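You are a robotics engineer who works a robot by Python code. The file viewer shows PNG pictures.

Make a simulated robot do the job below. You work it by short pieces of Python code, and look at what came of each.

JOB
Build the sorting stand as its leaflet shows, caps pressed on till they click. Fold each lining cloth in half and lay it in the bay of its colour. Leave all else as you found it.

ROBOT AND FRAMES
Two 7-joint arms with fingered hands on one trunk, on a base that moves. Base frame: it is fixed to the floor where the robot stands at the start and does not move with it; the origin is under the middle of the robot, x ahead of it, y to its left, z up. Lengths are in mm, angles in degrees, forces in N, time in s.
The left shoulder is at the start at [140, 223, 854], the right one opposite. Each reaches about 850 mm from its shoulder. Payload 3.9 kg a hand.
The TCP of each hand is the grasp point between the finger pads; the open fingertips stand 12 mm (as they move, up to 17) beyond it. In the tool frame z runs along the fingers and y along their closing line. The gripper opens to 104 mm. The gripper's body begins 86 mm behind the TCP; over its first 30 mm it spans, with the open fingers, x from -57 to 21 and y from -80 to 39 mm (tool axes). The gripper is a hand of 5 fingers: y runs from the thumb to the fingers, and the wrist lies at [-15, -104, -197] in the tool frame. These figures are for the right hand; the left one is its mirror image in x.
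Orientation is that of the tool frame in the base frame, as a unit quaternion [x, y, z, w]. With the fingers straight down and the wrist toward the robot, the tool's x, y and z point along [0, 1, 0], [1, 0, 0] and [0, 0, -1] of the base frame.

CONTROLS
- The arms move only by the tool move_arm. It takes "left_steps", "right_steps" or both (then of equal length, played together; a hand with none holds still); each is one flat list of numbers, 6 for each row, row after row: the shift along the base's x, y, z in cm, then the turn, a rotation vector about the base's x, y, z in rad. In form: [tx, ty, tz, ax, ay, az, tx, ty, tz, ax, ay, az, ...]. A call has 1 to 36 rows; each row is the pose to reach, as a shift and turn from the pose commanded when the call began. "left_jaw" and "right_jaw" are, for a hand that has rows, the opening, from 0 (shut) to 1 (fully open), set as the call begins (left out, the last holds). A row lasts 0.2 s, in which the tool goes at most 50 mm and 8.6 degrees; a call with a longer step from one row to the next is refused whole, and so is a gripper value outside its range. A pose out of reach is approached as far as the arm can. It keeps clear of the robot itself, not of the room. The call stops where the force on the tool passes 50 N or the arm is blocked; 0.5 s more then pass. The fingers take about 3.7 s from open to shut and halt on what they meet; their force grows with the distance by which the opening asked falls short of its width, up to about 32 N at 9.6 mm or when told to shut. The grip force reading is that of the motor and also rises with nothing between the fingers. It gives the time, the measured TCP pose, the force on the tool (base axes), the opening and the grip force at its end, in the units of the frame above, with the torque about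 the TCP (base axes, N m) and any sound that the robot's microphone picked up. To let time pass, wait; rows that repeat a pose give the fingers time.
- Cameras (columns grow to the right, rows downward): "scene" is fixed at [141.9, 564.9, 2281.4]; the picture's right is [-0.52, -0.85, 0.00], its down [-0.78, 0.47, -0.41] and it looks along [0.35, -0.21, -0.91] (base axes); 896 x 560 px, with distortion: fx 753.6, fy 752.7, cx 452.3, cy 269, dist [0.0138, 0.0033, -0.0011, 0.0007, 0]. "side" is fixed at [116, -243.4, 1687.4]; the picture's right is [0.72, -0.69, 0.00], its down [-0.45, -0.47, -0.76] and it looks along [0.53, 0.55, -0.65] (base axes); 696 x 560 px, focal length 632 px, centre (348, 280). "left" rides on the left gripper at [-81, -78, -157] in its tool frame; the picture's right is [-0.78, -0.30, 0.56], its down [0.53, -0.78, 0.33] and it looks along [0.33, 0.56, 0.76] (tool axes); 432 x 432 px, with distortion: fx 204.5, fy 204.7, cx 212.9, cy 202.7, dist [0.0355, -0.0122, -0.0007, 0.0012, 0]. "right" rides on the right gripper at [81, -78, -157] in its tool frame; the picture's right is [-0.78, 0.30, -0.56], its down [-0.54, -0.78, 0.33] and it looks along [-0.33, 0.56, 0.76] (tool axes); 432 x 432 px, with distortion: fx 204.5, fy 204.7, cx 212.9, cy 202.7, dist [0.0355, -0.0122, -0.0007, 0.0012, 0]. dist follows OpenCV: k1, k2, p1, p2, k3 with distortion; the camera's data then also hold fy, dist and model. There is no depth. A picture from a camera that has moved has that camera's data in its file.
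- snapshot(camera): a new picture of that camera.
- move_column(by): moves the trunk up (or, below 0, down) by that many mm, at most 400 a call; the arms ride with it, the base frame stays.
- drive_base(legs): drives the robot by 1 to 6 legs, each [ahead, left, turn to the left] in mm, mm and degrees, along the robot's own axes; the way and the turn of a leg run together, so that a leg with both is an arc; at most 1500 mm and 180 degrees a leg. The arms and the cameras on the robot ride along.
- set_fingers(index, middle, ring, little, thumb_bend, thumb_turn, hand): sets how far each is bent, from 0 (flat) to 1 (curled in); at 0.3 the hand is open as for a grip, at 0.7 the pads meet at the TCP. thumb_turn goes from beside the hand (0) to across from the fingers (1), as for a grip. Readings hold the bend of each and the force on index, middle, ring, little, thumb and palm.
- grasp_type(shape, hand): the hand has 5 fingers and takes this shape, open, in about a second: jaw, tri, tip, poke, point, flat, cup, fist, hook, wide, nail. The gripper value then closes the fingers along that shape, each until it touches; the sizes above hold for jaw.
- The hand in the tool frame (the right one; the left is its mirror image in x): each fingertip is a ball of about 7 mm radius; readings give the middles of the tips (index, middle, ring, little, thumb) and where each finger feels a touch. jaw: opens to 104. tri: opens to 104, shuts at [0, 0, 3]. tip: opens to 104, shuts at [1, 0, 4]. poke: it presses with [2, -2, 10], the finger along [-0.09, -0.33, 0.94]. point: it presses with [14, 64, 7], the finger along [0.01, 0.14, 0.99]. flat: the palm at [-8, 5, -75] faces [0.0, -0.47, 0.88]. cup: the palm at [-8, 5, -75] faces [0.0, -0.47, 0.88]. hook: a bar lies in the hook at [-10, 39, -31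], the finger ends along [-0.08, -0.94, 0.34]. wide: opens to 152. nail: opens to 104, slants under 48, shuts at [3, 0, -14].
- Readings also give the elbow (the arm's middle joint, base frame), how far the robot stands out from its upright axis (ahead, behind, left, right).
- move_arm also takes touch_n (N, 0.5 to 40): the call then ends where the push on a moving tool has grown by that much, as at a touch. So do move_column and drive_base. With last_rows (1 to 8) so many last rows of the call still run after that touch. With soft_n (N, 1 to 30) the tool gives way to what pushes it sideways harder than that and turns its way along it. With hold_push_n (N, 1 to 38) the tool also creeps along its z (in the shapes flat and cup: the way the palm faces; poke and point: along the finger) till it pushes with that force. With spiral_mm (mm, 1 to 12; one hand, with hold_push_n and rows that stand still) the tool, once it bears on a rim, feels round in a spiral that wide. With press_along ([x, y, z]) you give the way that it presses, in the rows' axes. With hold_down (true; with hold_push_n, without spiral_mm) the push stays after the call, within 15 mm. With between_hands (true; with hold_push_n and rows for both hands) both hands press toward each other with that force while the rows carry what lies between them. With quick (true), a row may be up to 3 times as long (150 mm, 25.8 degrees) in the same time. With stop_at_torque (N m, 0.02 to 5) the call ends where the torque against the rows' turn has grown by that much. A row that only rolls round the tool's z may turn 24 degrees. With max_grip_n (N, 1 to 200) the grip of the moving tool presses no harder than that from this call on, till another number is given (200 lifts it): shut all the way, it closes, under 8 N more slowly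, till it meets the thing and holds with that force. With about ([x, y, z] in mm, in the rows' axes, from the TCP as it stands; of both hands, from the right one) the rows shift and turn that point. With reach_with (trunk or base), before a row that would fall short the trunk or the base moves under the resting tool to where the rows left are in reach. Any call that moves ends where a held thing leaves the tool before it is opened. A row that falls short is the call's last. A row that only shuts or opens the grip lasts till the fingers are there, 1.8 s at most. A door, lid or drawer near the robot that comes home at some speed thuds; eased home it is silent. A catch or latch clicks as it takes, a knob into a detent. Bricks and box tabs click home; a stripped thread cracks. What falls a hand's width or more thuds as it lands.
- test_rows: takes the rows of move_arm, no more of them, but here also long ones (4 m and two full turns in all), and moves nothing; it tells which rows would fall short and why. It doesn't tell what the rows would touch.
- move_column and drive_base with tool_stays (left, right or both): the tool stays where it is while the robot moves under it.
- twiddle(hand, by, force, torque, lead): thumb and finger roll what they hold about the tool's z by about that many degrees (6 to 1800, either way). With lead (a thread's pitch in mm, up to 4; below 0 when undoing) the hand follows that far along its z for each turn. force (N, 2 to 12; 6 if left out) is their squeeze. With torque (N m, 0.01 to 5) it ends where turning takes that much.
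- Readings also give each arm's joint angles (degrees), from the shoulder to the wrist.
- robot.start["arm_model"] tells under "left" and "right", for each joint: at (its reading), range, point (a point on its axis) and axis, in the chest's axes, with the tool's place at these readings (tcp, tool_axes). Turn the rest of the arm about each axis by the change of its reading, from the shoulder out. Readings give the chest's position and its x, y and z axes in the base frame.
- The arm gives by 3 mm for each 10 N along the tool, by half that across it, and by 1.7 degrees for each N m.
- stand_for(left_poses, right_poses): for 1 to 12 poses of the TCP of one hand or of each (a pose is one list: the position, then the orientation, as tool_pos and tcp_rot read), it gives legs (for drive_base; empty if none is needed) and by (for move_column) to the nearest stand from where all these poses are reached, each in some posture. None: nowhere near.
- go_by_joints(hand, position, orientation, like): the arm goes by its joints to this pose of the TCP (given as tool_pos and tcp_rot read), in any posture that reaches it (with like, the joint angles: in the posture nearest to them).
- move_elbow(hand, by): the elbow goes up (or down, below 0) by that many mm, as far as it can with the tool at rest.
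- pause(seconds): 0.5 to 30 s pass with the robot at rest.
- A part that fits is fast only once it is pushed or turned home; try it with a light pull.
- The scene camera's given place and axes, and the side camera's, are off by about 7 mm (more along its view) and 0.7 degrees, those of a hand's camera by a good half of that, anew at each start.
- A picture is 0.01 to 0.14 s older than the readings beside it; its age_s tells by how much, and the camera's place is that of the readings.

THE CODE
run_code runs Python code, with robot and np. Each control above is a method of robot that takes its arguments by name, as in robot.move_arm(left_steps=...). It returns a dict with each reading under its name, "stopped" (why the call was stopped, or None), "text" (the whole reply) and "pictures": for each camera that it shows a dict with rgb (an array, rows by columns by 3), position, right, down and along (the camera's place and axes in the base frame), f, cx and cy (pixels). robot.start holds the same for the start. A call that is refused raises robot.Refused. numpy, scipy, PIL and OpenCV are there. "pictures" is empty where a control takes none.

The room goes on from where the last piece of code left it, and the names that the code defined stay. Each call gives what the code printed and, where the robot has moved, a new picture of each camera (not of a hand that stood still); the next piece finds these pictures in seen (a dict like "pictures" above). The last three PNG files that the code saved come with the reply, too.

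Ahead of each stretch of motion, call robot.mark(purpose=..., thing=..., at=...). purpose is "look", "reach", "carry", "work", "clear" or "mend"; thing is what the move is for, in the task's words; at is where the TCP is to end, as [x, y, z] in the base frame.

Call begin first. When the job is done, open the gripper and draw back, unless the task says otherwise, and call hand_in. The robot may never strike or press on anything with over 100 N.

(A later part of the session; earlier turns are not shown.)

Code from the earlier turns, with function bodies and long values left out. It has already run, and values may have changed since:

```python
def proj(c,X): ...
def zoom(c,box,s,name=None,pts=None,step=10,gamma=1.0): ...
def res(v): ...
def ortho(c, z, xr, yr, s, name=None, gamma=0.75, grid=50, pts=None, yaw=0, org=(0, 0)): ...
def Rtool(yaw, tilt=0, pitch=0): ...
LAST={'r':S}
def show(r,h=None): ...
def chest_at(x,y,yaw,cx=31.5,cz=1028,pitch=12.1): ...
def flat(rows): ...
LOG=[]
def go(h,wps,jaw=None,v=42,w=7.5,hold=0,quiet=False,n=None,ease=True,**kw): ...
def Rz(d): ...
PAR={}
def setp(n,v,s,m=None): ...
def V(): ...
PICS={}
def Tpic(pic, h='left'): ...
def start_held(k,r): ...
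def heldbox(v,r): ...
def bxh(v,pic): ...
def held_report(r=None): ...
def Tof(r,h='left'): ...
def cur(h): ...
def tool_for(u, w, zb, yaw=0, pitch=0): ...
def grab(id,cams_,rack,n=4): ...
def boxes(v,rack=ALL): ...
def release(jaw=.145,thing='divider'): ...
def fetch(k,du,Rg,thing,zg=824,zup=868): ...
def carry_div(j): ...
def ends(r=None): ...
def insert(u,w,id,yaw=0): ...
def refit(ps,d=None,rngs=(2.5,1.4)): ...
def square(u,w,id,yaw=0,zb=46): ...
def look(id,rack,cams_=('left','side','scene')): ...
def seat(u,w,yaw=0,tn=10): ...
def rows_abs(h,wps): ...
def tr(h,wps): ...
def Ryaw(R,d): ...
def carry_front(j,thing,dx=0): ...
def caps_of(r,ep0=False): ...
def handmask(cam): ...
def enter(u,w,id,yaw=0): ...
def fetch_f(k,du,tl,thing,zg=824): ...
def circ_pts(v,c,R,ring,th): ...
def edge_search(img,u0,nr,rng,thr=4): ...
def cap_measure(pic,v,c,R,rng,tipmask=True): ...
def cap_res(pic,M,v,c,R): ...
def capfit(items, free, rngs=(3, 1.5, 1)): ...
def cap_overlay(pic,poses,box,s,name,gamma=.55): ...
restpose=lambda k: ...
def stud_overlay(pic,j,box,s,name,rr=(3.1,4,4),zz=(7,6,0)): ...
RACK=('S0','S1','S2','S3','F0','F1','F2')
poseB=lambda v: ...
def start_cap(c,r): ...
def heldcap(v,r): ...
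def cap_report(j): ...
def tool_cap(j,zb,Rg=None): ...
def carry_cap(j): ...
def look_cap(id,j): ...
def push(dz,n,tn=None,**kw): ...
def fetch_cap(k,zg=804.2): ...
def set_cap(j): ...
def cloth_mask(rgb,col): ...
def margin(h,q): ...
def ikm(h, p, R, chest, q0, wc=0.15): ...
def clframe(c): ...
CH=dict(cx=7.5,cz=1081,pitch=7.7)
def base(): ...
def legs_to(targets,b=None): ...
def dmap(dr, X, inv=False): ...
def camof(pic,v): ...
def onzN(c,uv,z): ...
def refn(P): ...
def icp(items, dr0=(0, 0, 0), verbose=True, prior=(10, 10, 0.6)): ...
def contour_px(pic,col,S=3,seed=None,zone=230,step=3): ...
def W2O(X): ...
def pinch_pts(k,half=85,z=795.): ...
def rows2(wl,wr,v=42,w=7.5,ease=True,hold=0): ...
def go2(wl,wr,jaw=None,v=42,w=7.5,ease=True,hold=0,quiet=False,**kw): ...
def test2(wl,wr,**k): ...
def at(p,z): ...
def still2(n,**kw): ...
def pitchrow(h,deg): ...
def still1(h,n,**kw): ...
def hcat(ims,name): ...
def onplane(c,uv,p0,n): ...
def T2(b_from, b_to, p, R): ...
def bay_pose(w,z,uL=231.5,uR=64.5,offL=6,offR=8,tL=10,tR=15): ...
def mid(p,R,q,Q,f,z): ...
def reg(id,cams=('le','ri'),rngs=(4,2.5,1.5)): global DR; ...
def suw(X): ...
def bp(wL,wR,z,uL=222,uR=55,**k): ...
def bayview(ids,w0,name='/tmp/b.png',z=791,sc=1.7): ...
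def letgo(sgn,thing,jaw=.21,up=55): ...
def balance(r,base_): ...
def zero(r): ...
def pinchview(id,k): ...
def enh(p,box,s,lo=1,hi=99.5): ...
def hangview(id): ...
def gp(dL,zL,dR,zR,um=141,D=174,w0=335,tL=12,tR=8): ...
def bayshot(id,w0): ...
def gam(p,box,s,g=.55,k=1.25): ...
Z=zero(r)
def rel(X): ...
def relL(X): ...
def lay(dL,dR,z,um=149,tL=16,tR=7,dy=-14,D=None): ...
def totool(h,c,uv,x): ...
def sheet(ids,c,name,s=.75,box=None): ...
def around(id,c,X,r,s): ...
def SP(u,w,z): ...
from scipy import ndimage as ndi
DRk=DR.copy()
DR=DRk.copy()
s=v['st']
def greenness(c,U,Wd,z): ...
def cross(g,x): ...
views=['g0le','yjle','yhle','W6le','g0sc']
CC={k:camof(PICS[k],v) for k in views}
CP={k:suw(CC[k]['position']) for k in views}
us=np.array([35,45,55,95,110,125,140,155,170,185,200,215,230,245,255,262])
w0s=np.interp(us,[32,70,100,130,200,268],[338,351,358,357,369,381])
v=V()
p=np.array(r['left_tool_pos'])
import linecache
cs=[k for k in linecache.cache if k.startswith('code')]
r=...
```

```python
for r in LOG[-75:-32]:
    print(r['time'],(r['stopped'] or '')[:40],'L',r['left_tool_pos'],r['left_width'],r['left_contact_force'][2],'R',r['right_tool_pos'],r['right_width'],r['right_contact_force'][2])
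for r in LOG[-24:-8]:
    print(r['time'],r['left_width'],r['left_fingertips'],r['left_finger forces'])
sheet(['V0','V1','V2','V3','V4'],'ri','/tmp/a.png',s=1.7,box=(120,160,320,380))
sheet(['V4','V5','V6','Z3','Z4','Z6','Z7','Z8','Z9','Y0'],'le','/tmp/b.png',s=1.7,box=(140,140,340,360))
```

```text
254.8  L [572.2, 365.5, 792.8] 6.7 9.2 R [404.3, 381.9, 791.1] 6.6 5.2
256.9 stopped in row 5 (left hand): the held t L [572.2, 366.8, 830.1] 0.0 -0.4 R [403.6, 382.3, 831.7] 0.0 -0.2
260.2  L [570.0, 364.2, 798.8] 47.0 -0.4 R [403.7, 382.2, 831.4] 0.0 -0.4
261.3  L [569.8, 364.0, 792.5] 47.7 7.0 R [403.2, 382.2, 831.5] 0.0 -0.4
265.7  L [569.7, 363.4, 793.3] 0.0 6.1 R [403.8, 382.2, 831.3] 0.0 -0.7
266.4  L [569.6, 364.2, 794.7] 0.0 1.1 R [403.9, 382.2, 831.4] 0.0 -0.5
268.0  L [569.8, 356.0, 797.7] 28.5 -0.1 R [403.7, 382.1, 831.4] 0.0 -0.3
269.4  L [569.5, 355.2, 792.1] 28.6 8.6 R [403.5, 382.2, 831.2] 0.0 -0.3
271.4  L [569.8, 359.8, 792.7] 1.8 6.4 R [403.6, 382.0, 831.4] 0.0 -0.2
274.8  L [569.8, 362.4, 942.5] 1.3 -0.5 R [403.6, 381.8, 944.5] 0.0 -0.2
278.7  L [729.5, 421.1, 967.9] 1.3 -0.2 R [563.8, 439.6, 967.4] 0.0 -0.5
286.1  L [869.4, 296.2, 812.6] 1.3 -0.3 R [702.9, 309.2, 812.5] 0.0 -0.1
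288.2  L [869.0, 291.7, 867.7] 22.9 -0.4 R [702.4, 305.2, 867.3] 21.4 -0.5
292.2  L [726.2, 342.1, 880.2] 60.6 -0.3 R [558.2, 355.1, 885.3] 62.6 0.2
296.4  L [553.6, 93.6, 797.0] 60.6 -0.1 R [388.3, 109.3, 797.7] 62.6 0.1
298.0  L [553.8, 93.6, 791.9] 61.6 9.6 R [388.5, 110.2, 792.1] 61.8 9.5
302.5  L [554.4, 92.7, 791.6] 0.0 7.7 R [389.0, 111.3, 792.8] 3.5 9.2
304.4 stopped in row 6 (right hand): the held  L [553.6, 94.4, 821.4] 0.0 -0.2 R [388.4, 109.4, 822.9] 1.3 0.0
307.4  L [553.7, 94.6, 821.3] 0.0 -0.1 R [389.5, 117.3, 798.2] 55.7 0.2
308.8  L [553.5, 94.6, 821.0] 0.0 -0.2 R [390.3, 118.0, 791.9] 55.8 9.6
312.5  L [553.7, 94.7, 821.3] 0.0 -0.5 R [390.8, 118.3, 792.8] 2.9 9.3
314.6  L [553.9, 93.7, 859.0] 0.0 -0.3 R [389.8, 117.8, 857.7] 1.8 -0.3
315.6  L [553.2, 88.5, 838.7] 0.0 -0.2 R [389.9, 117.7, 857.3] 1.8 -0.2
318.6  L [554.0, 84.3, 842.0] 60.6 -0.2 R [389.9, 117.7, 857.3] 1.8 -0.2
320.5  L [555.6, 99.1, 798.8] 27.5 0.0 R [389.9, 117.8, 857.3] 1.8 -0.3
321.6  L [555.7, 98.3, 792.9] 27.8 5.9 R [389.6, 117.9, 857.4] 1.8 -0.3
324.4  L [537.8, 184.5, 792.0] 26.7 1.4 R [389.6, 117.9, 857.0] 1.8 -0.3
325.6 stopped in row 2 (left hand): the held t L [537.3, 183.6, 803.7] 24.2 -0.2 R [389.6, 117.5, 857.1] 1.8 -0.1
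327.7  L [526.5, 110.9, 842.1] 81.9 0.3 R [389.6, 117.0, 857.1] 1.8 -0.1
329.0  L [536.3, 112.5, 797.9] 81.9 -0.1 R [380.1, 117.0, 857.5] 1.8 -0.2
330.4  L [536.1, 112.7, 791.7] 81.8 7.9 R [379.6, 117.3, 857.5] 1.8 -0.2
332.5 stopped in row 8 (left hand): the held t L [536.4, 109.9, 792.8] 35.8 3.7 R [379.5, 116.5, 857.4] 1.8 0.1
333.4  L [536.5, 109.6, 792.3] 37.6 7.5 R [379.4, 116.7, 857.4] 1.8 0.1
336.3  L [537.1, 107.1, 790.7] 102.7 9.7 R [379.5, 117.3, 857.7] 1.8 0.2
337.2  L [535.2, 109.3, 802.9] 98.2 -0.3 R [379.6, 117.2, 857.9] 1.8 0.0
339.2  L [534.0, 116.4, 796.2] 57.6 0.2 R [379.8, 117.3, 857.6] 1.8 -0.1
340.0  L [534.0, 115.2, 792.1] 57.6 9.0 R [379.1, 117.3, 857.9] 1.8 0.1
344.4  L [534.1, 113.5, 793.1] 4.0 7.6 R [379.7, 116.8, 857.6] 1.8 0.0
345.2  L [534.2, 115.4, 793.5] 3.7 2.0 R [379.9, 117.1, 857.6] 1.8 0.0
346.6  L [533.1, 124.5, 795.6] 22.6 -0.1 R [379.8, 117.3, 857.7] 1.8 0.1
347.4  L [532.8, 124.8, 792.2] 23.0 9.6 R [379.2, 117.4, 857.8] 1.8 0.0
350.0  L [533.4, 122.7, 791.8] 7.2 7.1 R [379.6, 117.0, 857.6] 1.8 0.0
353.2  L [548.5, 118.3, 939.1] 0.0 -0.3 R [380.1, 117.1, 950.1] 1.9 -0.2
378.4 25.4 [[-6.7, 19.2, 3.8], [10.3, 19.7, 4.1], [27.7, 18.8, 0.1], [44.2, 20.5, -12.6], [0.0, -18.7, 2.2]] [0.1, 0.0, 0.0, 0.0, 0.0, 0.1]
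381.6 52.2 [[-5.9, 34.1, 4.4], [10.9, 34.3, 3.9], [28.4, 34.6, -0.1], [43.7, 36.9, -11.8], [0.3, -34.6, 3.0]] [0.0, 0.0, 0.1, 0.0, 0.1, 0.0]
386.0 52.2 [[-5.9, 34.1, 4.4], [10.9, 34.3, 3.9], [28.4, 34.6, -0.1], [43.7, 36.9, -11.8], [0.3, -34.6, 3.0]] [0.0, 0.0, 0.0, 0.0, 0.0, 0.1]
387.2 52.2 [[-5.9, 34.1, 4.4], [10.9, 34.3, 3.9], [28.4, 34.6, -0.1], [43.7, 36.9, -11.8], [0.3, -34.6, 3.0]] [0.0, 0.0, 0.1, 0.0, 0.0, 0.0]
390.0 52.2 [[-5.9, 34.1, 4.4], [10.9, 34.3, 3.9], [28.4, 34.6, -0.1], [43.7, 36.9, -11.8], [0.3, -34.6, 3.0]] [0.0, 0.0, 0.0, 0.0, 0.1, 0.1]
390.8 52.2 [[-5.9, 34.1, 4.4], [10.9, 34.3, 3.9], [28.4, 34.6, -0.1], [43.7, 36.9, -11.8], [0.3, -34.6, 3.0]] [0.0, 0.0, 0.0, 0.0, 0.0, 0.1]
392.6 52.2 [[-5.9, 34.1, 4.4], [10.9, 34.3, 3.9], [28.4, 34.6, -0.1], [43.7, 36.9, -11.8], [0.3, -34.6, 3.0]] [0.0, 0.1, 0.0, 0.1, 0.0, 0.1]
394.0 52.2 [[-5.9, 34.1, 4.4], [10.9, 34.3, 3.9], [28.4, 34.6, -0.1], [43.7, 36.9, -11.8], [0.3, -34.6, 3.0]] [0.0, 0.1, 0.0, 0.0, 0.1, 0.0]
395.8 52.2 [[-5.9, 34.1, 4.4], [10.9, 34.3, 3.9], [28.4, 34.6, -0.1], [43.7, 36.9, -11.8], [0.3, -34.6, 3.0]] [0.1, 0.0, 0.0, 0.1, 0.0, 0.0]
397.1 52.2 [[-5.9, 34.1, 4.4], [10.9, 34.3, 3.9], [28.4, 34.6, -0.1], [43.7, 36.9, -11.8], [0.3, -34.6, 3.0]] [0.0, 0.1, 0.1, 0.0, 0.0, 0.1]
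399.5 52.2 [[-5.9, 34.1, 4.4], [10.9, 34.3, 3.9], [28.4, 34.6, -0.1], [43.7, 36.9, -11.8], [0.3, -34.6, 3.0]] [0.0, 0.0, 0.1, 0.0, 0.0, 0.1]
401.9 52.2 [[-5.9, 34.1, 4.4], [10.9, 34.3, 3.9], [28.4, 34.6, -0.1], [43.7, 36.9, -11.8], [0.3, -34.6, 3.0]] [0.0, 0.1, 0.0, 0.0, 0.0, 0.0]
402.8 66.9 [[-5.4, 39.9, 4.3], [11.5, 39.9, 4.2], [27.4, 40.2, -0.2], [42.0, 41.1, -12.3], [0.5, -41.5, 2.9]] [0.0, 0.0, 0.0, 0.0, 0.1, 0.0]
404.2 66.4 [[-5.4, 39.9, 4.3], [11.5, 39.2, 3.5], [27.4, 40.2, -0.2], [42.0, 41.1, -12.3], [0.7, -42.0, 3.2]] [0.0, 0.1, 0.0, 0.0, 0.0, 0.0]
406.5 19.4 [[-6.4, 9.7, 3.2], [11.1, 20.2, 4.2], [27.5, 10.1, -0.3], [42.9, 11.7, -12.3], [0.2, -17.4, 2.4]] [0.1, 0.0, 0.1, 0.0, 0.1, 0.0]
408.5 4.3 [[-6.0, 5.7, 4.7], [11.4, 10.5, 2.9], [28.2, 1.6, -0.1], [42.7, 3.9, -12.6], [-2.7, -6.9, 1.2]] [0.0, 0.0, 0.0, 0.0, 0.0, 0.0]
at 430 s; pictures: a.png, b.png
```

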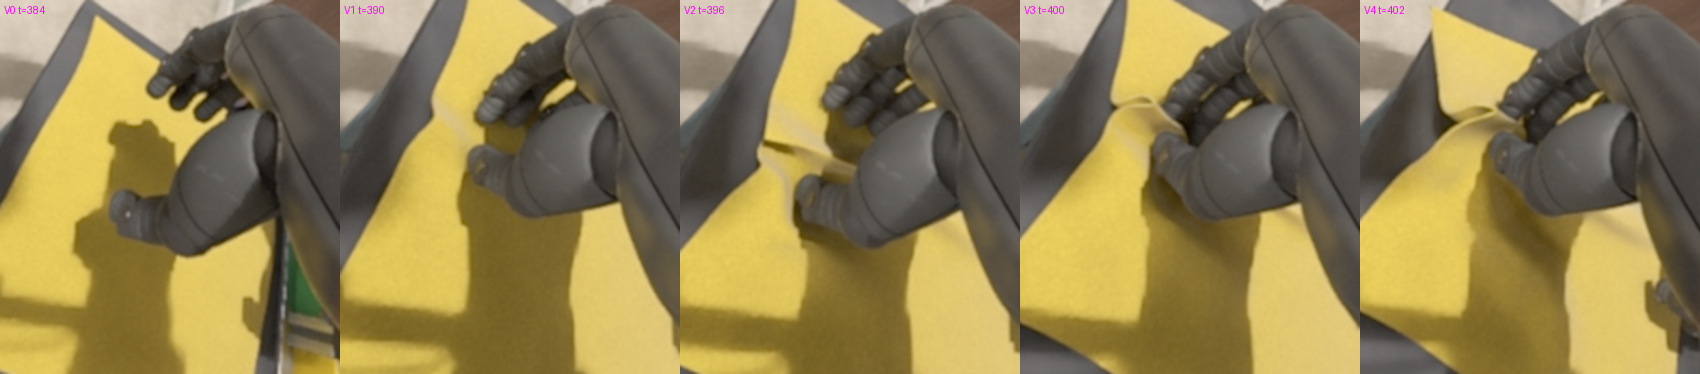

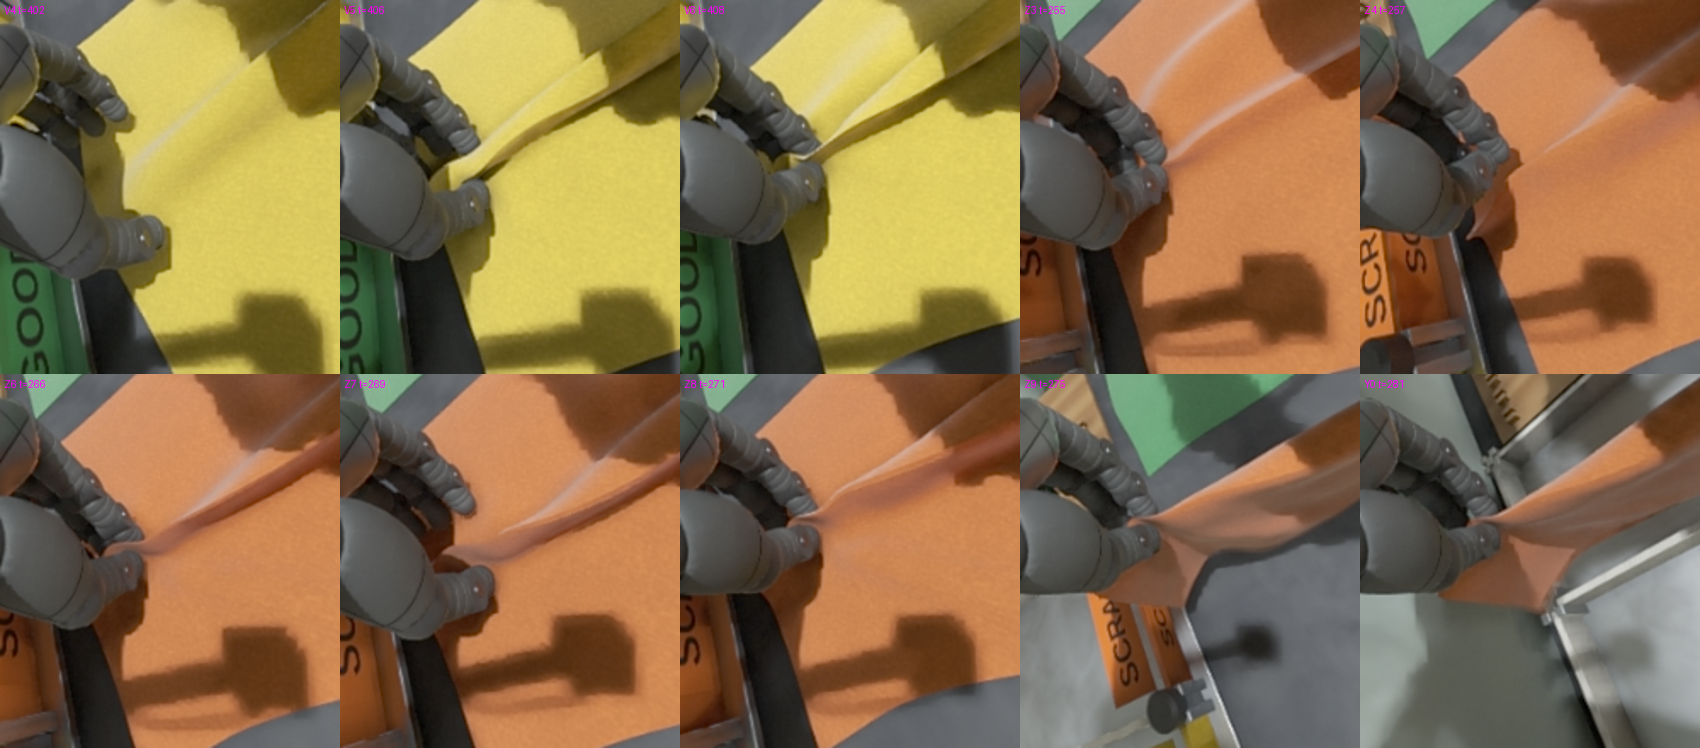

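```python
seen_=set()
for r in LOG:
    for h in ('left','right'):
        if h+'_shape' in r and (h,r[h+'_shape'],round(r[h+'_width']/20)) not in seen_:
            seen_.add((h,r[h+'_shape'],round(r[h+'_width']/20))); print(h,r[h+'_shape'],r[h+'_width'],r[h+'_fingertips'],r[h+'_bend'])
print(CH)
print(LAST['r']['trunk travel left (down, up)'])
print(robot.start['arm_model']['left'])
```

```text
left tri 24.2 [[-8.0, 20.4, 4.1], [9.2, 20.3, 3.8], [24.8, -6.5, -55.2], [37.0, -8.4, -62.3], [0.8, -21.3, 2.8]] [0.6, 0.6, 0.95, 0.96, 0.61, 1.0]
right jaw 103.7 [[6.4, 57.9, 3.1], [-10.9, 59.1, 3.5], [-27.4, 58.6, 0.0], [-42.8, 57.3, -19.3], [-0.2, -59.3, 2.5]] [0.3, 0.3, 0.3, 0.3, 0.3, 0.97]
left tri 0.0 [[-9.4, 6.5, 5.3], [8.0, 7.4, 2.6], [25.1, -4.6, -65.9], [37.3, -5.2, -69.8], [-0.3, -7.7, 1.7]] [0.69, 0.7, 1.0, 1.0, 0.69, 1.0]
left tri 40.3 [[-7.2, 26.7, 4.3], [8.7, 27.0, 4.1], [24.2, -6.2, -55.9], [36.0, -8.3, -62.1], [0.1, -28.6, 2.8]] [0.55, 0.55, 0.95, 0.96, 0.54, 1.0]
left tri 52.2 [[-9.5, 34.3, 4.1], [8.1, 33.1, 4.5], [25.2, -6.2, -56.0], [36.6, -7.8, -62.4], [0.3, -35.2, 2.3]] [0.49, 0.49, 0.95, 0.96, 0.52, 1.0]
right tri 53.4 [[7.7, 35.0, 4.2], [-8.8, 34.0, 2.7], [-25.4, -7.0, -54.5], [-36.7, -7.7, -62.1], [0.8, -35.0, 3.1]] [0.49, 0.5, 0.95, 0.96, 0.5, 1.0]
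right tri 6.6 [[6.7, 0.0, 2.0], [-8.9, -4.4, 0.9], [-25.2, -7.1, -58.9], [-35.9, -8.0, -65.0], [1.6, -14.6, 1.9]] [0.72, 0.73, 0.98, 0.99, 0.62, 1.0]
left jaw 47.0 [[-6.7, 30.8, 3.8], [11.0, 30.7, 3.6], [26.4, 32.6, 0.2], [42.1, 33.9, -11.4], [0.1, -31.0, 3.8]] [0.52, 0.52, 0.51, 0.52, 0.52, 1.0]
left jaw 0.0 [[-3.6, -0.5, 3.1], [11.0, -1.7, 4.2], [27.4, -0.5, 0.4], [42.4, 2.7, -11.7], [2.6, -13.4, 1.8]] [0.71, 0.72, 0.72, 0.72, 0.64, 1.0]
left jaw 28.5 [[-5.9, 22.0, 4.1], [10.8, 21.9, 3.8], [27.6, 22.0, 0.3], [42.9, 24.2, -12.1], [-0.6, -23.2, 3.1]] [0.59, 0.59, 0.59, 0.59, 0.59, 1.0]
right tri 21.4 [[8.5, 18.0, 3.9], [-9.6, 18.5, 4.0], [-24.7, -7.2, -54.8], [-36.9, -7.6, -62.4], [-0.2, -18.2, 3.0]] [0.62, 0.62, 0.95, 0.96, 0.62, 1.0]
left jaw 60.6 [[-6.3, 38.0, 4.4], [10.8, 37.8, 4.2], [27.8, 38.6, -0.2], [42.9, 39.4, -13.2], [0.8, -39.6, 2.5]] [0.46, 0.46, 0.46, 0.47, 0.47, 1.0]
right jaw 62.6 [[6.7, 38.7, 4.5], [-10.6, 37.9, 3.0], [-26.9, 38.7, 0.4], [-41.8, 40.6, -13.6], [0.2, -39.4, 3.1]] [0.46, 0.46, 0.46, 0.46, 0.46, 1.0]
right jaw 3.5 [[6.2, 6.9, 5.0], [-10.8, 9.1, 2.2], [-27.9, 5.5, 0.0], [-42.8, 5.7, -12.2], [-0.4, -5.2, 1.5]] [0.69, 0.7, 0.71, 0.71, 0.69, 1.0]
left jaw 81.9 [[-5.9, 48.3, 3.6], [10.4, 48.4, 4.0], [28.0, 48.2, -0.3], [42.5, 49.0, -15.2], [-0.1, -48.8, 3.1]] [0.38, 0.39, 0.39, 0.39, 0.39, 0.99]
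left jaw 102.7 [[-5.3, 57.2, 3.1], [10.6, 58.4, 3.6], [28.5, 59.8, 0.8], [43.0, 53.6, -17.0], [-0.4, -59.2, 2.3]] [0.31, 0.31, 0.3, 0.33, 0.3, 0.97]
right jaw 21.6 [[5.7, 18.7, 4.1], [-11.0, 17.6, 3.1], [-28.1, 18.9, 0.3], [-41.1, 20.8, -12.2], [-0.1, -20.5, 2.9]] [0.61, 0.61, 0.62, 0.61, 0.62, 1.0]
right jaw 30.2 [[6.3, 22.3, 3.5], [-10.6, 23.9, 3.5], [-27.4, 24.1, 0.6], [-42.4, 26.3, -12.3], [-0.5, -21.2, 2.6]] [0.58, 0.57, 0.57, 0.57, 0.59, 1.0]
{'cx': 7.5, 'cz': 1081, 'pitch': 7.7}
[-199.0, 193.0]
{'at': [159.19, 55.62, -78.6, 101.55, 95.57, -104.24, 46.93], 'range': [[-66.0, 170.0], [-23.0, 147.0], [-147.0, 147.0], [2.0, 144.0], [-164.0, 164.0], [-115.0, 115.0], [-172.0, 172.0]], 'point': [[36.9, 153.0, -0.3], [36.9, 222.5, -0.3], [56.4, 303.6, 51.7], [104.0, 481.7, 189.6], [113.9, 427.2, 271.3], [125.9, 281.6, 416.1], [175.7, 281.7, 392.8]], 'axis': [[0.0003, -1.0, -0.0005], [-0.9359, -0.0005, 0.3522], [-0.1986, -0.8251, -0.5289], [0.975, -0.1112, -0.1926], [-0.0583, 0.7079, -0.7039], [-0.3083, -0.6834, -0.6617], [-0.906, -0.0012, 0.4233]], 'slides': [False, False, False, False, False, False, False], 'tcp': [310.6, 266.9, 290.8], 'tool_axes': [[-0.0015, 1.0, -0.0002], [0.8833, 0.0014, 0.4688], [0.4688, 0.0005, -0.8833]]}
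at 430 s; pictures: none, as the robot has not moved
```

```python
ya=V()['st'][2]-DR[2]
edge=lambda u:np.interp(u,[185,200,230,262,268],[365.6,368.6,374.3,380.3,381.4])
ang=np.degrees(np.arctan2(edge(261)-edge(192),69)); print(ang)
P1=SP(226.5,(edge(261)+edge(192))/2+6.5,830); Q1=Rtool(ya+ang,0,0)
PR=SP(-30,205,905); QR=Rtool(ya+90,-45)
pL,RL=cur('left'); pR,RR=cur('right')
wl=[mid(pL,RL,P1,Q1,.7,872),(P1,Q1)]; wr=[mid(pR,RR,PR,QR,.6,900),(PR,QR)]
t=test2(wl,wr)
ch=(np.array(LAST['r']['chest position']),np.array(LAST['r']['chest axes']).T)
print(np.round(ch[1],2), np.round(chest_at(*base(),**CH)[1],2))
qL=np.array(LAST['r']['left_joint angles']); qR=np.array(LAST['r']['right_joint angles'])
for nm,p,R in [('P1',at(P1,798),Q1),('up',SP(200,410,950),Q1),('top',SP(190,410,1100),Rtool(ya-10,0)),('hang',SP(205,360,1045),Rtool(ya-35,0)),('turn',SP(205,470,905),Rtool(ya-35,0)),('end',SP(205,365,810),Rtool(ya-25,0))]:
    qL,e,pts=ikm('left',p,R,ch,qL); print(nm,qL.round(0),round(e,1),'elbow',suw(pts[3]).round(0),'wrist',suw(pts[5]).round(0))
for nm,p,R in [('PR',PR,QR),('B',SP(140,410,890),Rtool(ya+90,-60)),('hang',SP(30,360,1045),Rtool(ya+90,-20)),('turn',SP(30,470,905),Rtool(ya+90,-20)),('end',SP(30,365,815),Rtool(ya+90,-5))]:
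    qR,e,pts=ikm('right',p,R,ch,qR); print(nm,qR.round(0),round(e,1),'elbow',suw(pts[3]).round(0),'wrist',suw(pts[5]).round(0))
```

```text
10.759970679015096
16 rows: every row is in reach
left fingertips at the last pose, as now bent (base frame): [[916.0, 616.0, 826.0], [914.0, 633.0, 826.0], [914.0, 649.0, 830.0], [913.0, 665.0, 842.0], [879.0, 618.0, 827.0]]
right fingertips at the last pose, as now bent (base frame): [[629.0, 483.0, 898.0], [641.0, 483.0, 910.0], [650.0, 481.0, 924.0], [653.0, 484.0, 944.0], [630.0, 446.0, 903.0]]
[[ 0.99  0.07  0.14]
 [-0.07  1.   -0.01]
 [-0.14 -0.    0.99]] [[ 0.99  0.07  0.13]
 [-0.07  1.   -0.01]
 [-0.13  0.    0.99]]
P1 [ 73.  29. -65.  80.  37. -76.  57.] 0.0 elbow [-104.  570.  964.] wrist [123. 372. 995.]
up [ 89.  36. -63.  89.  50. -90.  54.] 0.0 elbow [-103.  604. 1042.] wrist [  97.  402. 1147.]
top [108.  36. -65.  77.  73. -90.  28.] 0.0 elbow [-106.  602. 1135.] wrist [  92.  440. 1297.]
hang [101.  32. -63.  72.  81. -81.   3.] 0.0 elbow [ -89.  582. 1101.] wrist [ 131.  429. 1242.]
turn [ 83.  46. -60.  76.  81. -70. -10.] 0.0 elbow [-141.  647. 1024.] wrist [ 131.  539. 1102.]
end [ 76.  37. -68.  82.  61. -60.  19.] 0.0 elbow [-119.  606.  983.] wrist [ 119.  419. 1007.]
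PR [ 83.  36. -81. 141.  35. -69.   3.] 0.0 elbow [-110. -197. 1009.] wrist [-158.   99. 1055.]
B [ 85.  -1. -90.  86.  19. -50.  -2.] 0.0 elbow [ -58.    2. 1007.] wrist [ -22.  303. 1002.]
hang [100.   2. -63.  89.  77. -78. -10.] 0.0 elbow [ -51.  -15. 1097.] wrist [ -22.  253. 1236.]
turn [100. -11. -89.  75.  75. -53.  -4.] 0.0 elbow [ -61.   63. 1091.] wrist [ -21.  363. 1096.]
end [ 89.   6. -90.  83.  85. -51. -15.] 0.0 elbow [ -54.  -33. 1025.] wrist [  29.  258. 1013.]
at 430 s; pictures: scene, side
```

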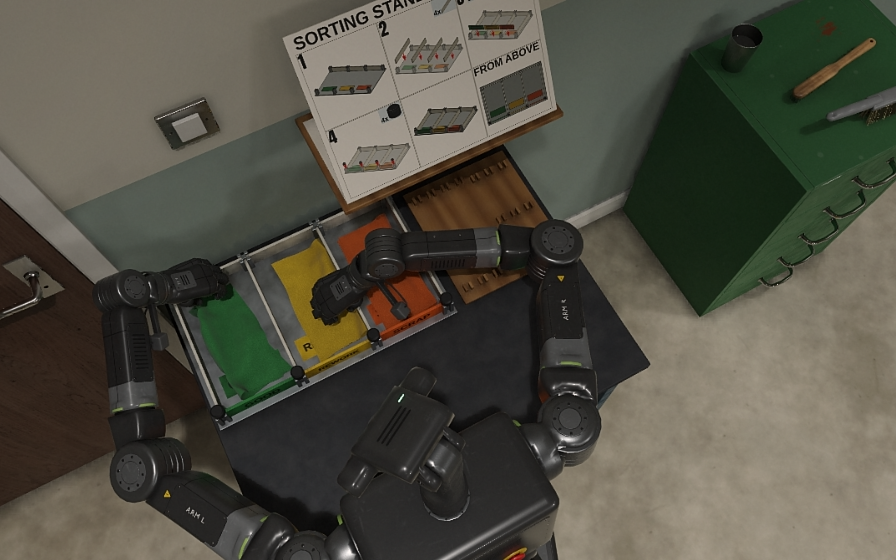

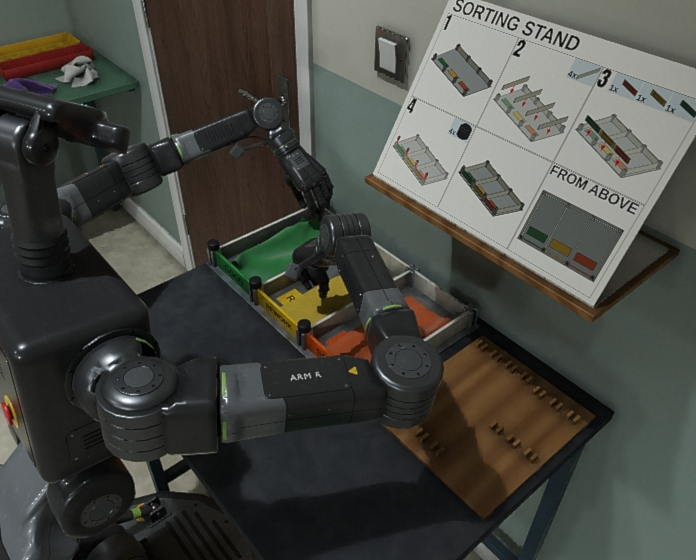

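```python
robot.mark(purpose='mend',thing='green lining cloth',at=[float(x) for x in at(P1,798)])
r=robot.grasp_type(shape='tip',hand='left'); LOG.append(r); show(r,'left'); print(r['left_fingertips'])
pL,RL=cur('left')
r=go('left',[mid(pL,RL,P1,Q1,.8,868),(at(P1,822),Q1)],jaw=.53,v=30); print(r['left_fingertips'])
def tips(h):
    p,R=cur(h); return np.array([suw(dmap(DR,p+R.apply(t))) for t in LAST['r'][h+'_fingertips']])
grab('g1',['left','right','scene','side'],RACK); print(reg('g1')); print(tips('left').round(1))
bayview(['g1le','g1sc','g1si'],332,'/tmp/b.png',sc=2.6)
zoom(PICS['g1le']['pic'],(120,130,400,400),3.6,'/tmp/a.png',step=20,gamma=.6)
```

```text
t 430.6 stopped None base [232.3, 493.8, -4.2] chest [244.9, 492.4, 1082.0]
left p [886.9, 667.3, 881.8] F [0.0, -0.3, 0.3] M [0.07, 0.0, -0.02] w 96.6 g 0.1 ff [0.0, 0.0, 0.0, 0.0, 0.1, 0.0]
    q [83.8, 34.5, -58.5, 57.3, 99.5, -81.5, -76.2] el [583.0, 863.0, 1021.0]
[[-0.1, 55.5, 3.6], [9.0, -5.1, -44.3], [24.7, -7.8, -50.8], [37.2, -9.5, -57.6], [-0.5, -58.9, 1.3]]
t 434.4 stopped None base [232.3, 493.8, -4.2] chest [244.7, 492.0, 1082.7]
left p [898.1, 620.8, 822.2] F [0.6, -0.4, -0.1] M [0.06, 0.06, 0.02] w 54.9 g 0.0 ff [0.1, 0.1, 0.1, 0.0, 0.0, 0.0]
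    q [79.8, 31.5, -72.0, 81.6, 42.1, -76.2, 60.1] el [585.0, 846.0, 996.0]
    left joints allow a turn about the tool's z of : [100.0, -90.0]
[[0.7, 35.3, 3.6], [8.6, -3.6, -46.7], [25.1, -7.6, -55.7], [37.0, -7.9, -62.7], [-0.9, -34.5, 2.7]]
g1le 245 med|e| 0.17; g1ri 551 med|e| 0.32; 
dr_g1 [-0.39  2.57  0.3 ] +- [0.36 0.39 0.06]
n_g1le [ 0.18 -0.01 -0.1   0.   -0.02 -0.02] +- [0.32 0.32 0.38 0.06 0.06 0.05]
n_g1ri [-0.13 -0.02  0.38 -0.03  0.03  0.02] +- [0.32 0.33 0.29 0.05 0.05 0.05]
[-0.39  2.57  0.3 ]
[[261.6 387.4 818.5]
 [222.  387.8 868.9]
 [214.9 403.3 877.9]
 [212.3 414.9 884.9]
 [193.4 372.5 819.6]]
at 434 s; pictures: scene, left, side, b.png, a.png
```

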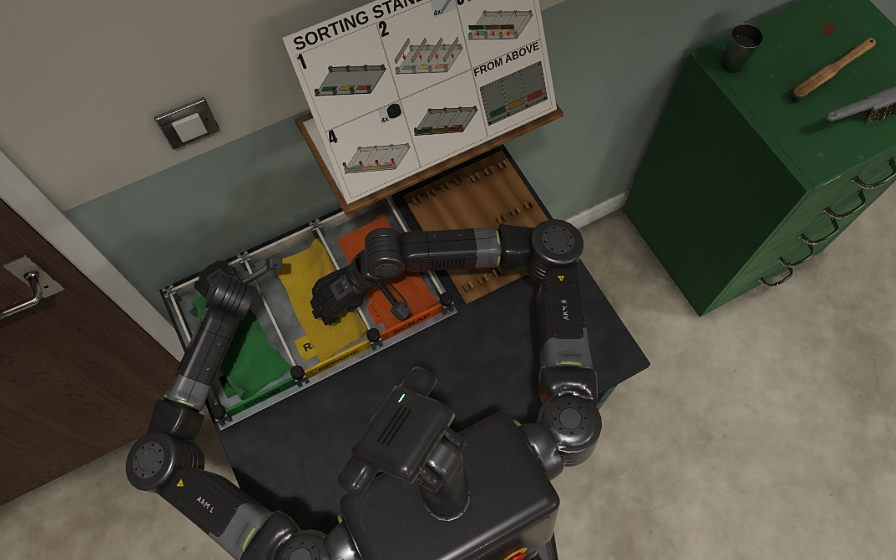

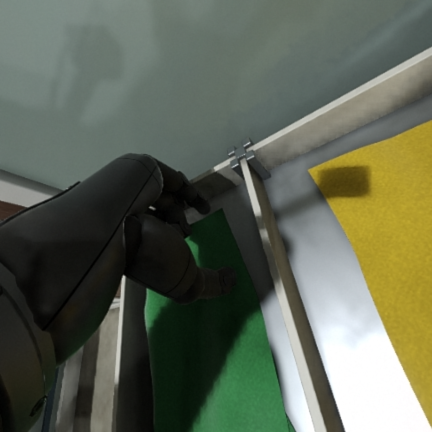

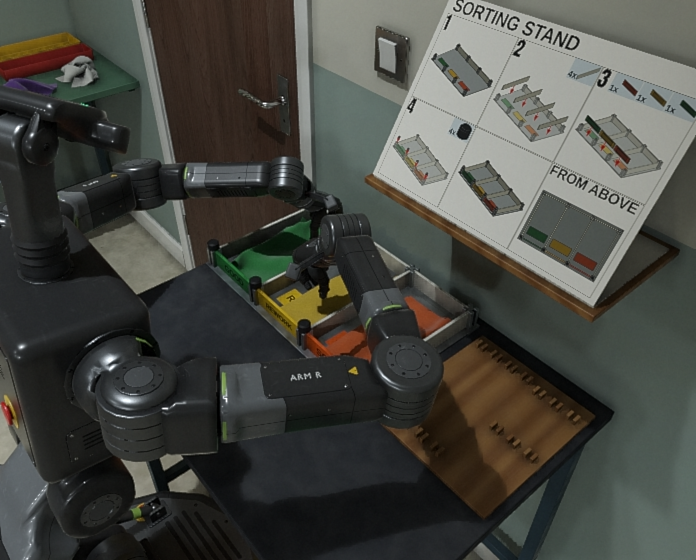

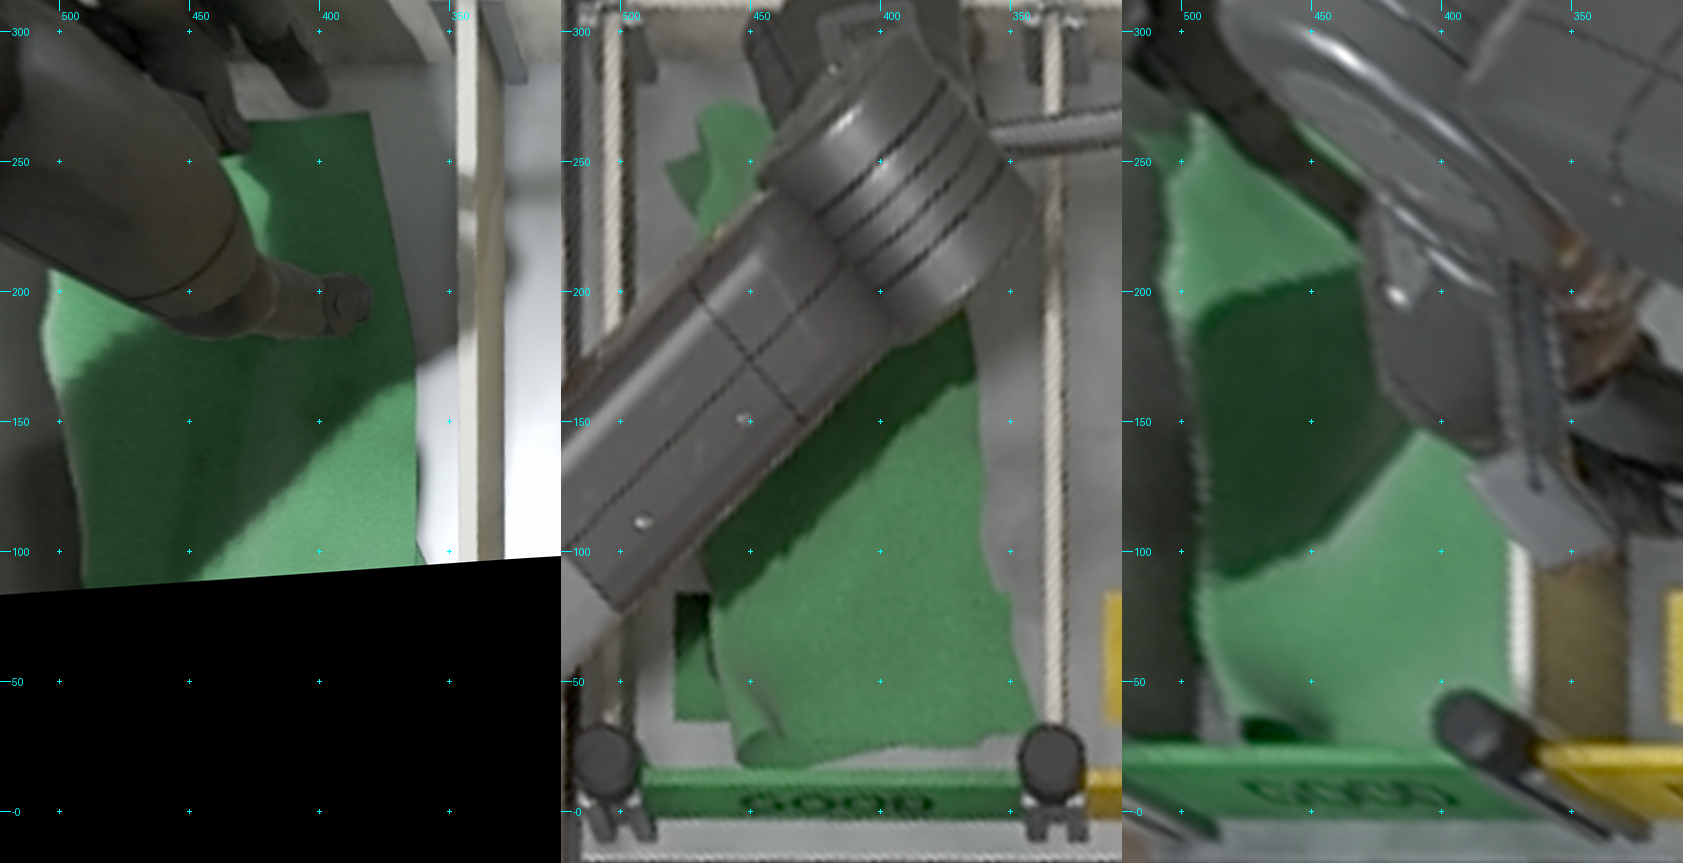

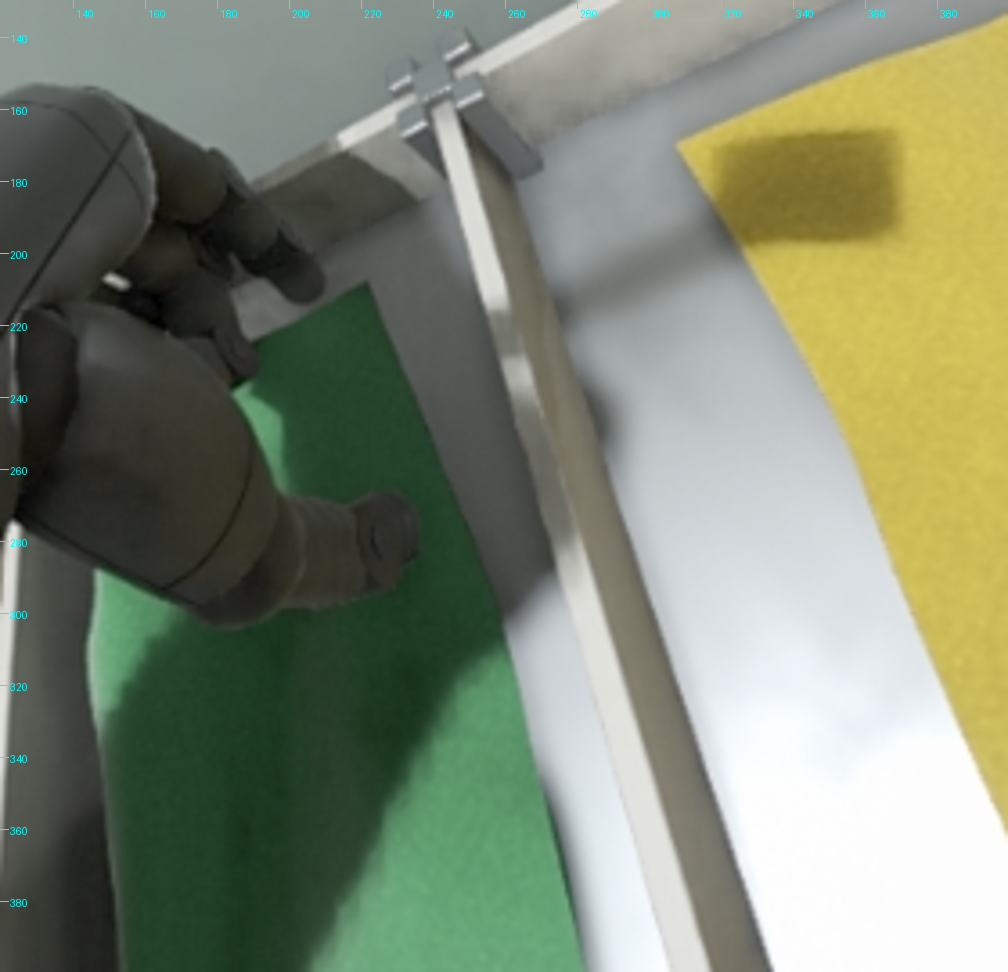

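```python
p,R=cur('left'); tg=SP(225.8,380.6,803); Qp=Rtool(ya+ang-.7,0,-.8)
r=go('left',[(tg,Qp)],v=10); Z['left']=zero(r)['left']
r=still1('left',4,hold_push_n=7); balance(r,Z); print(tips('left').round(1))
def gview(id,box=(150,150,330,350),s=5):
    grab(id,['left','right','scene','side'],RACK); setp('dr_'+id,DR.copy(),[8,8,.5])
    for c in ('le','ri'): PICS[id+c]['dr']='dr_'+id
    zoom(PICS[id+'le']['pic'],box,s,'/tmp/a.png',step=20,gamma=.45)
gview('g2')
```

```text
t 435.1 stopped None base [232.3, 493.8, -4.2] chest [244.5, 492.2, 1082.7]
left p [896.8, 621.9, 803.1] F [0.5, -0.3, 0.1] M [0.05, 0.07, 0.01] w 54.9 g 0.1 ff [0.0, 0.0, 0.1, 0.0, 0.0, 0.0]
    q [77.8, 31.9, -72.6, 81.9, 40.1, -73.7, 60.1] el [581.0, 848.0, 986.0]
    left joints allow a turn about the tool's z of : [100.0, -90.0]
t 436.3 stopped None base [232.3, 493.8, -4.2] chest [243.5, 491.8, 1082.8]
left p [896.6, 621.4, 798.2] F [0.6, -0.3, 7.9] M [0.05, 0.3, 0.0] w 55.2 g 0.0 ff [0.0, 0.0, 0.1, 0.0, 0.1, 0.0]
    q [77.3, 31.7, -72.6, 81.3, 39.9, -73.1, 60.0] el [581.0, 847.0, 983.0]
    left_mean force : [0.47, -0.27, 3.65]
    right_mean force : [0.04, -0.03, -0.31]
    left joints allow a turn about the tool's z of : [100.0, -90.0]
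left push 7.8 centre of push along tool y -29.6 tips [[0.5, 33.8, 4.1], [8.6, -3.6, -46.7], [25.1, -7.6, -55.7], [37.0, -7.9, -62.7], [1.0, -36.1, 2.4]]
right push -0.1 centre of push along tool y -409.5 tips [[5.7, 17.9, 3.7], [-11.2, 18.9, 4.2], [-27.4, 18.0, -0.2], [-42.4, 21.1, -11.2], [-0.7, -18.1, 4.0]]
[[258.8 386.7 794.5]
 [220.  388.1 844.9]
 [213.2 403.7 853.9]
 [210.8 415.3 860.9]
 [189.8 375.3 795.4]]
at 436 s; pictures: scene, left, side, a.png
```

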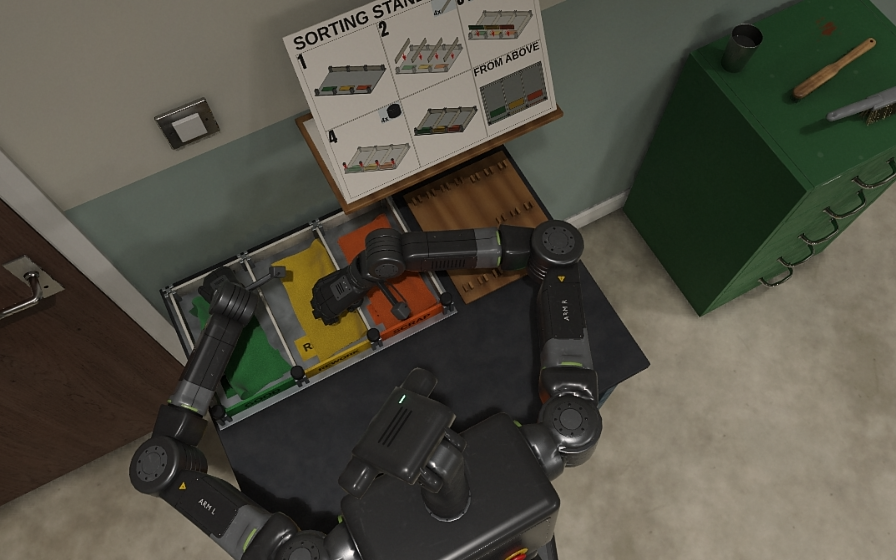

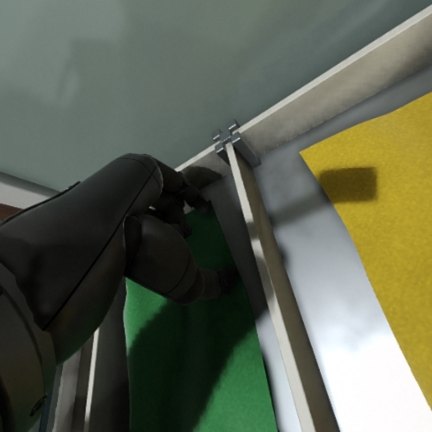

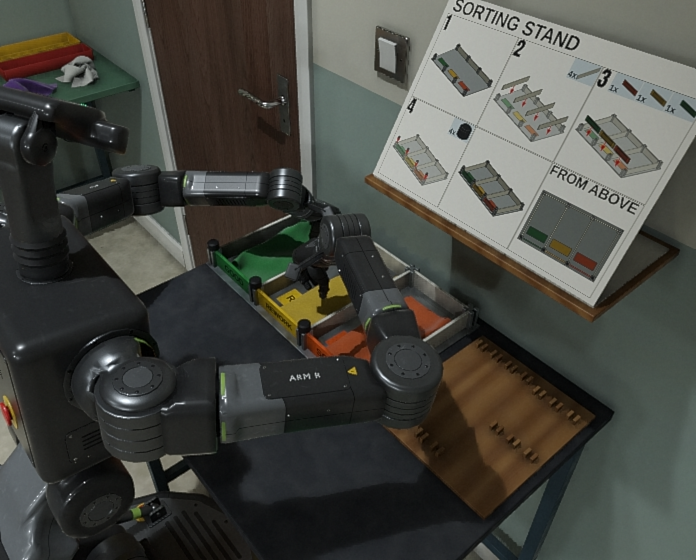

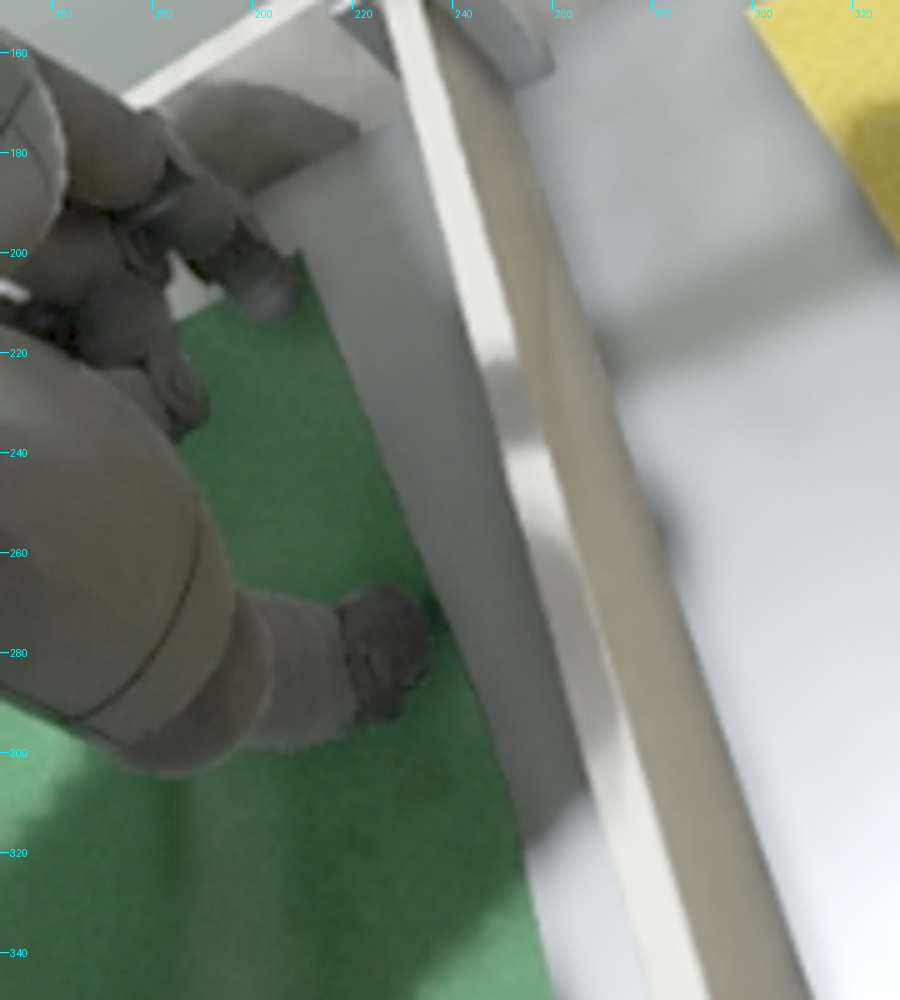

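```python
r=robot.move_arm(left_steps=flat(np.tile(pitchrow('left',1.1),(4,1))),hold_push_n=8); LOG.append(r); show(r,'left'); balance(r,Z); print(tips('left').round(1))
```

```text
t 437.4 stopped None base [232.3, 493.8, -4.2] chest [243.5, 491.9, 1082.8]
left p [897.3, 621.2, 798.4] F [0.0, 0.3, 8.0] M [0.03, 0.19, 0.0] w 56.3 g 0.1 ff [0.1, 0.1, 0.0, 0.0, 0.0, 0.1]
    q [77.4, 31.4, -72.3, 80.5, 40.8, -73.1, 59.3] el [582.0, 846.0, 984.0]
    left_mean force : [0.08, 0.49, 7.7]
    right_mean force : [0.02, -0.02, -0.32]
    left joints allow a turn about the tool's z of : [100.0, -80.0]
left push 7.9 centre of push along tool y -14.7 tips [[0.5, 33.8, 4.1], [8.6, -3.6, -46.7], [25.1, -7.6, -55.7], [37.0, -7.9, -62.7], [-1.0, -35.4, 3.1]]
right push -0.2 centre of push along tool y -143.8 tips [[5.7, 17.9, 3.7], [-11.2, 18.9, 4.2], [-27.4, 18.0, -0.2], [-42.4, 21.1, -11.2], [-0.7, -18.1, 4.0]]
[[259.5 386.5 794.2]
 [221.3 388.4 845.1]
 [214.6 404.  854. ]
 [212.3 415.7 861. ]
 [191.5 373.3 795.4]]
at 437 s; pictures: scene, side
```

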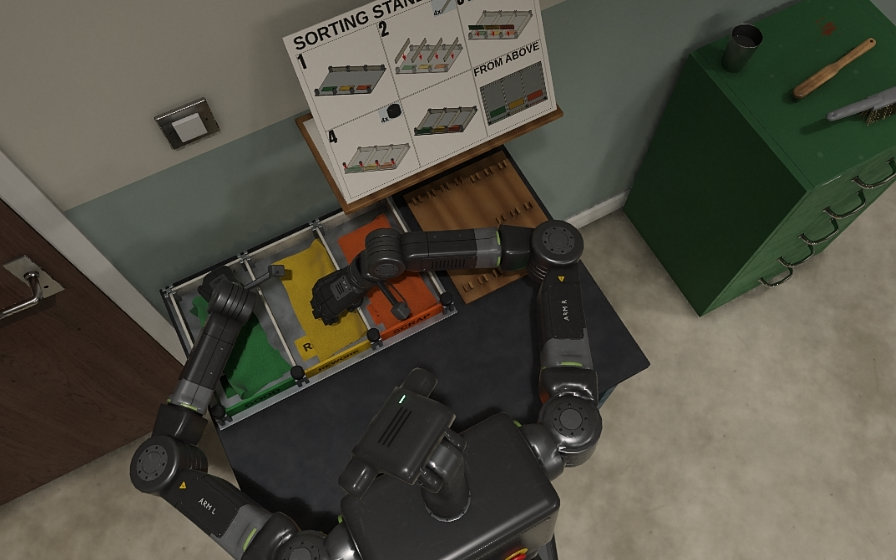

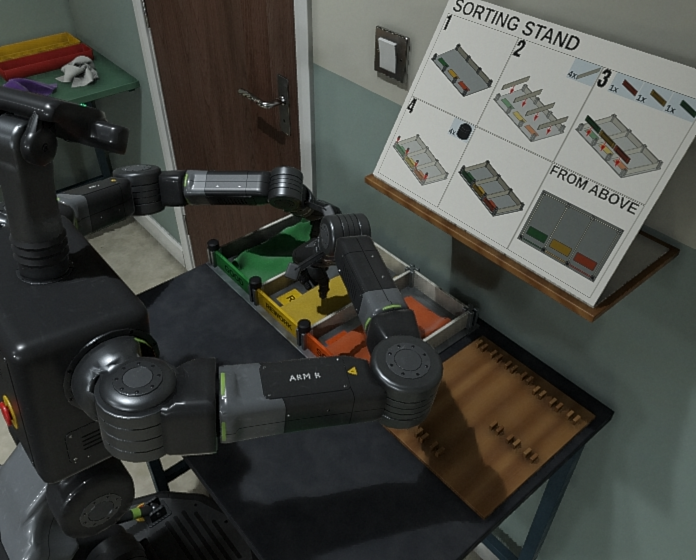

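```python
p,R=cur('left'); ey=R.apply([0,1,0]); ey[2]=0
n=7; A=np.tile(pitchrow('left',.8),(n,1)); A[:,:3]=np.outer(np.minimum(np.arange(1,n+1)/5,1),-ey*1.2)
r=robot.move_arm(left_steps=flat(A),left_jaw=.26,hold_push_n=8); LOG.append(r); show(r,'left'); balance(r,Z); print(tips('left').round(1))
gview('g3')
```

```text
t 439.4 stopped None base [232.3, 493.8, -4.2] chest [243.0, 491.7, 1082.8]
left p [885.4, 619.7, 796.6] F [0.2, -0.5, 10.0] M [0.03, 0.06, 0.0] w 16.3 g 1.4 ff [0.0, 0.0, 0.0, 0.0, 0.0, 0.0]
    q [76.7, 32.3, -72.1, 83.0, 41.0, -74.5, 60.3] el [579.0, 850.0, 982.0]
    left_mean force : [0.77, -0.41, 8.25]
    right_mean force : [0.0, 0.0, -0.35]
    left joints allow a turn about the tool's z of : [100.0, -90.0]
left push 9.9 centre of push along tool y 1.3 tips [[-2.0, 8.2, 2.4], [8.8, -3.7, -53.9], [25.5, -6.0, -60.2], [37.4, -6.8, -66.0], [-0.2, -12.6, 0.9]]
right push -0.1 centre of push along tool y -373.5 tips [[5.7, 17.9, 3.7], [-11.2, 18.9, 4.2], [-27.4, 18.0, -0.2], [-42.4, 21.1, -11.2], [-0.7, -18.1, 4.0]]
[[222.9 377.3 794.1]
 [210.2 386.3 850.5]
 [205.2 402.4 856.8]
 [202.4 414.1 862.6]
 [202.1 375.6 795.9]]
at 439 s; pictures: scene, left, side, a.png
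```

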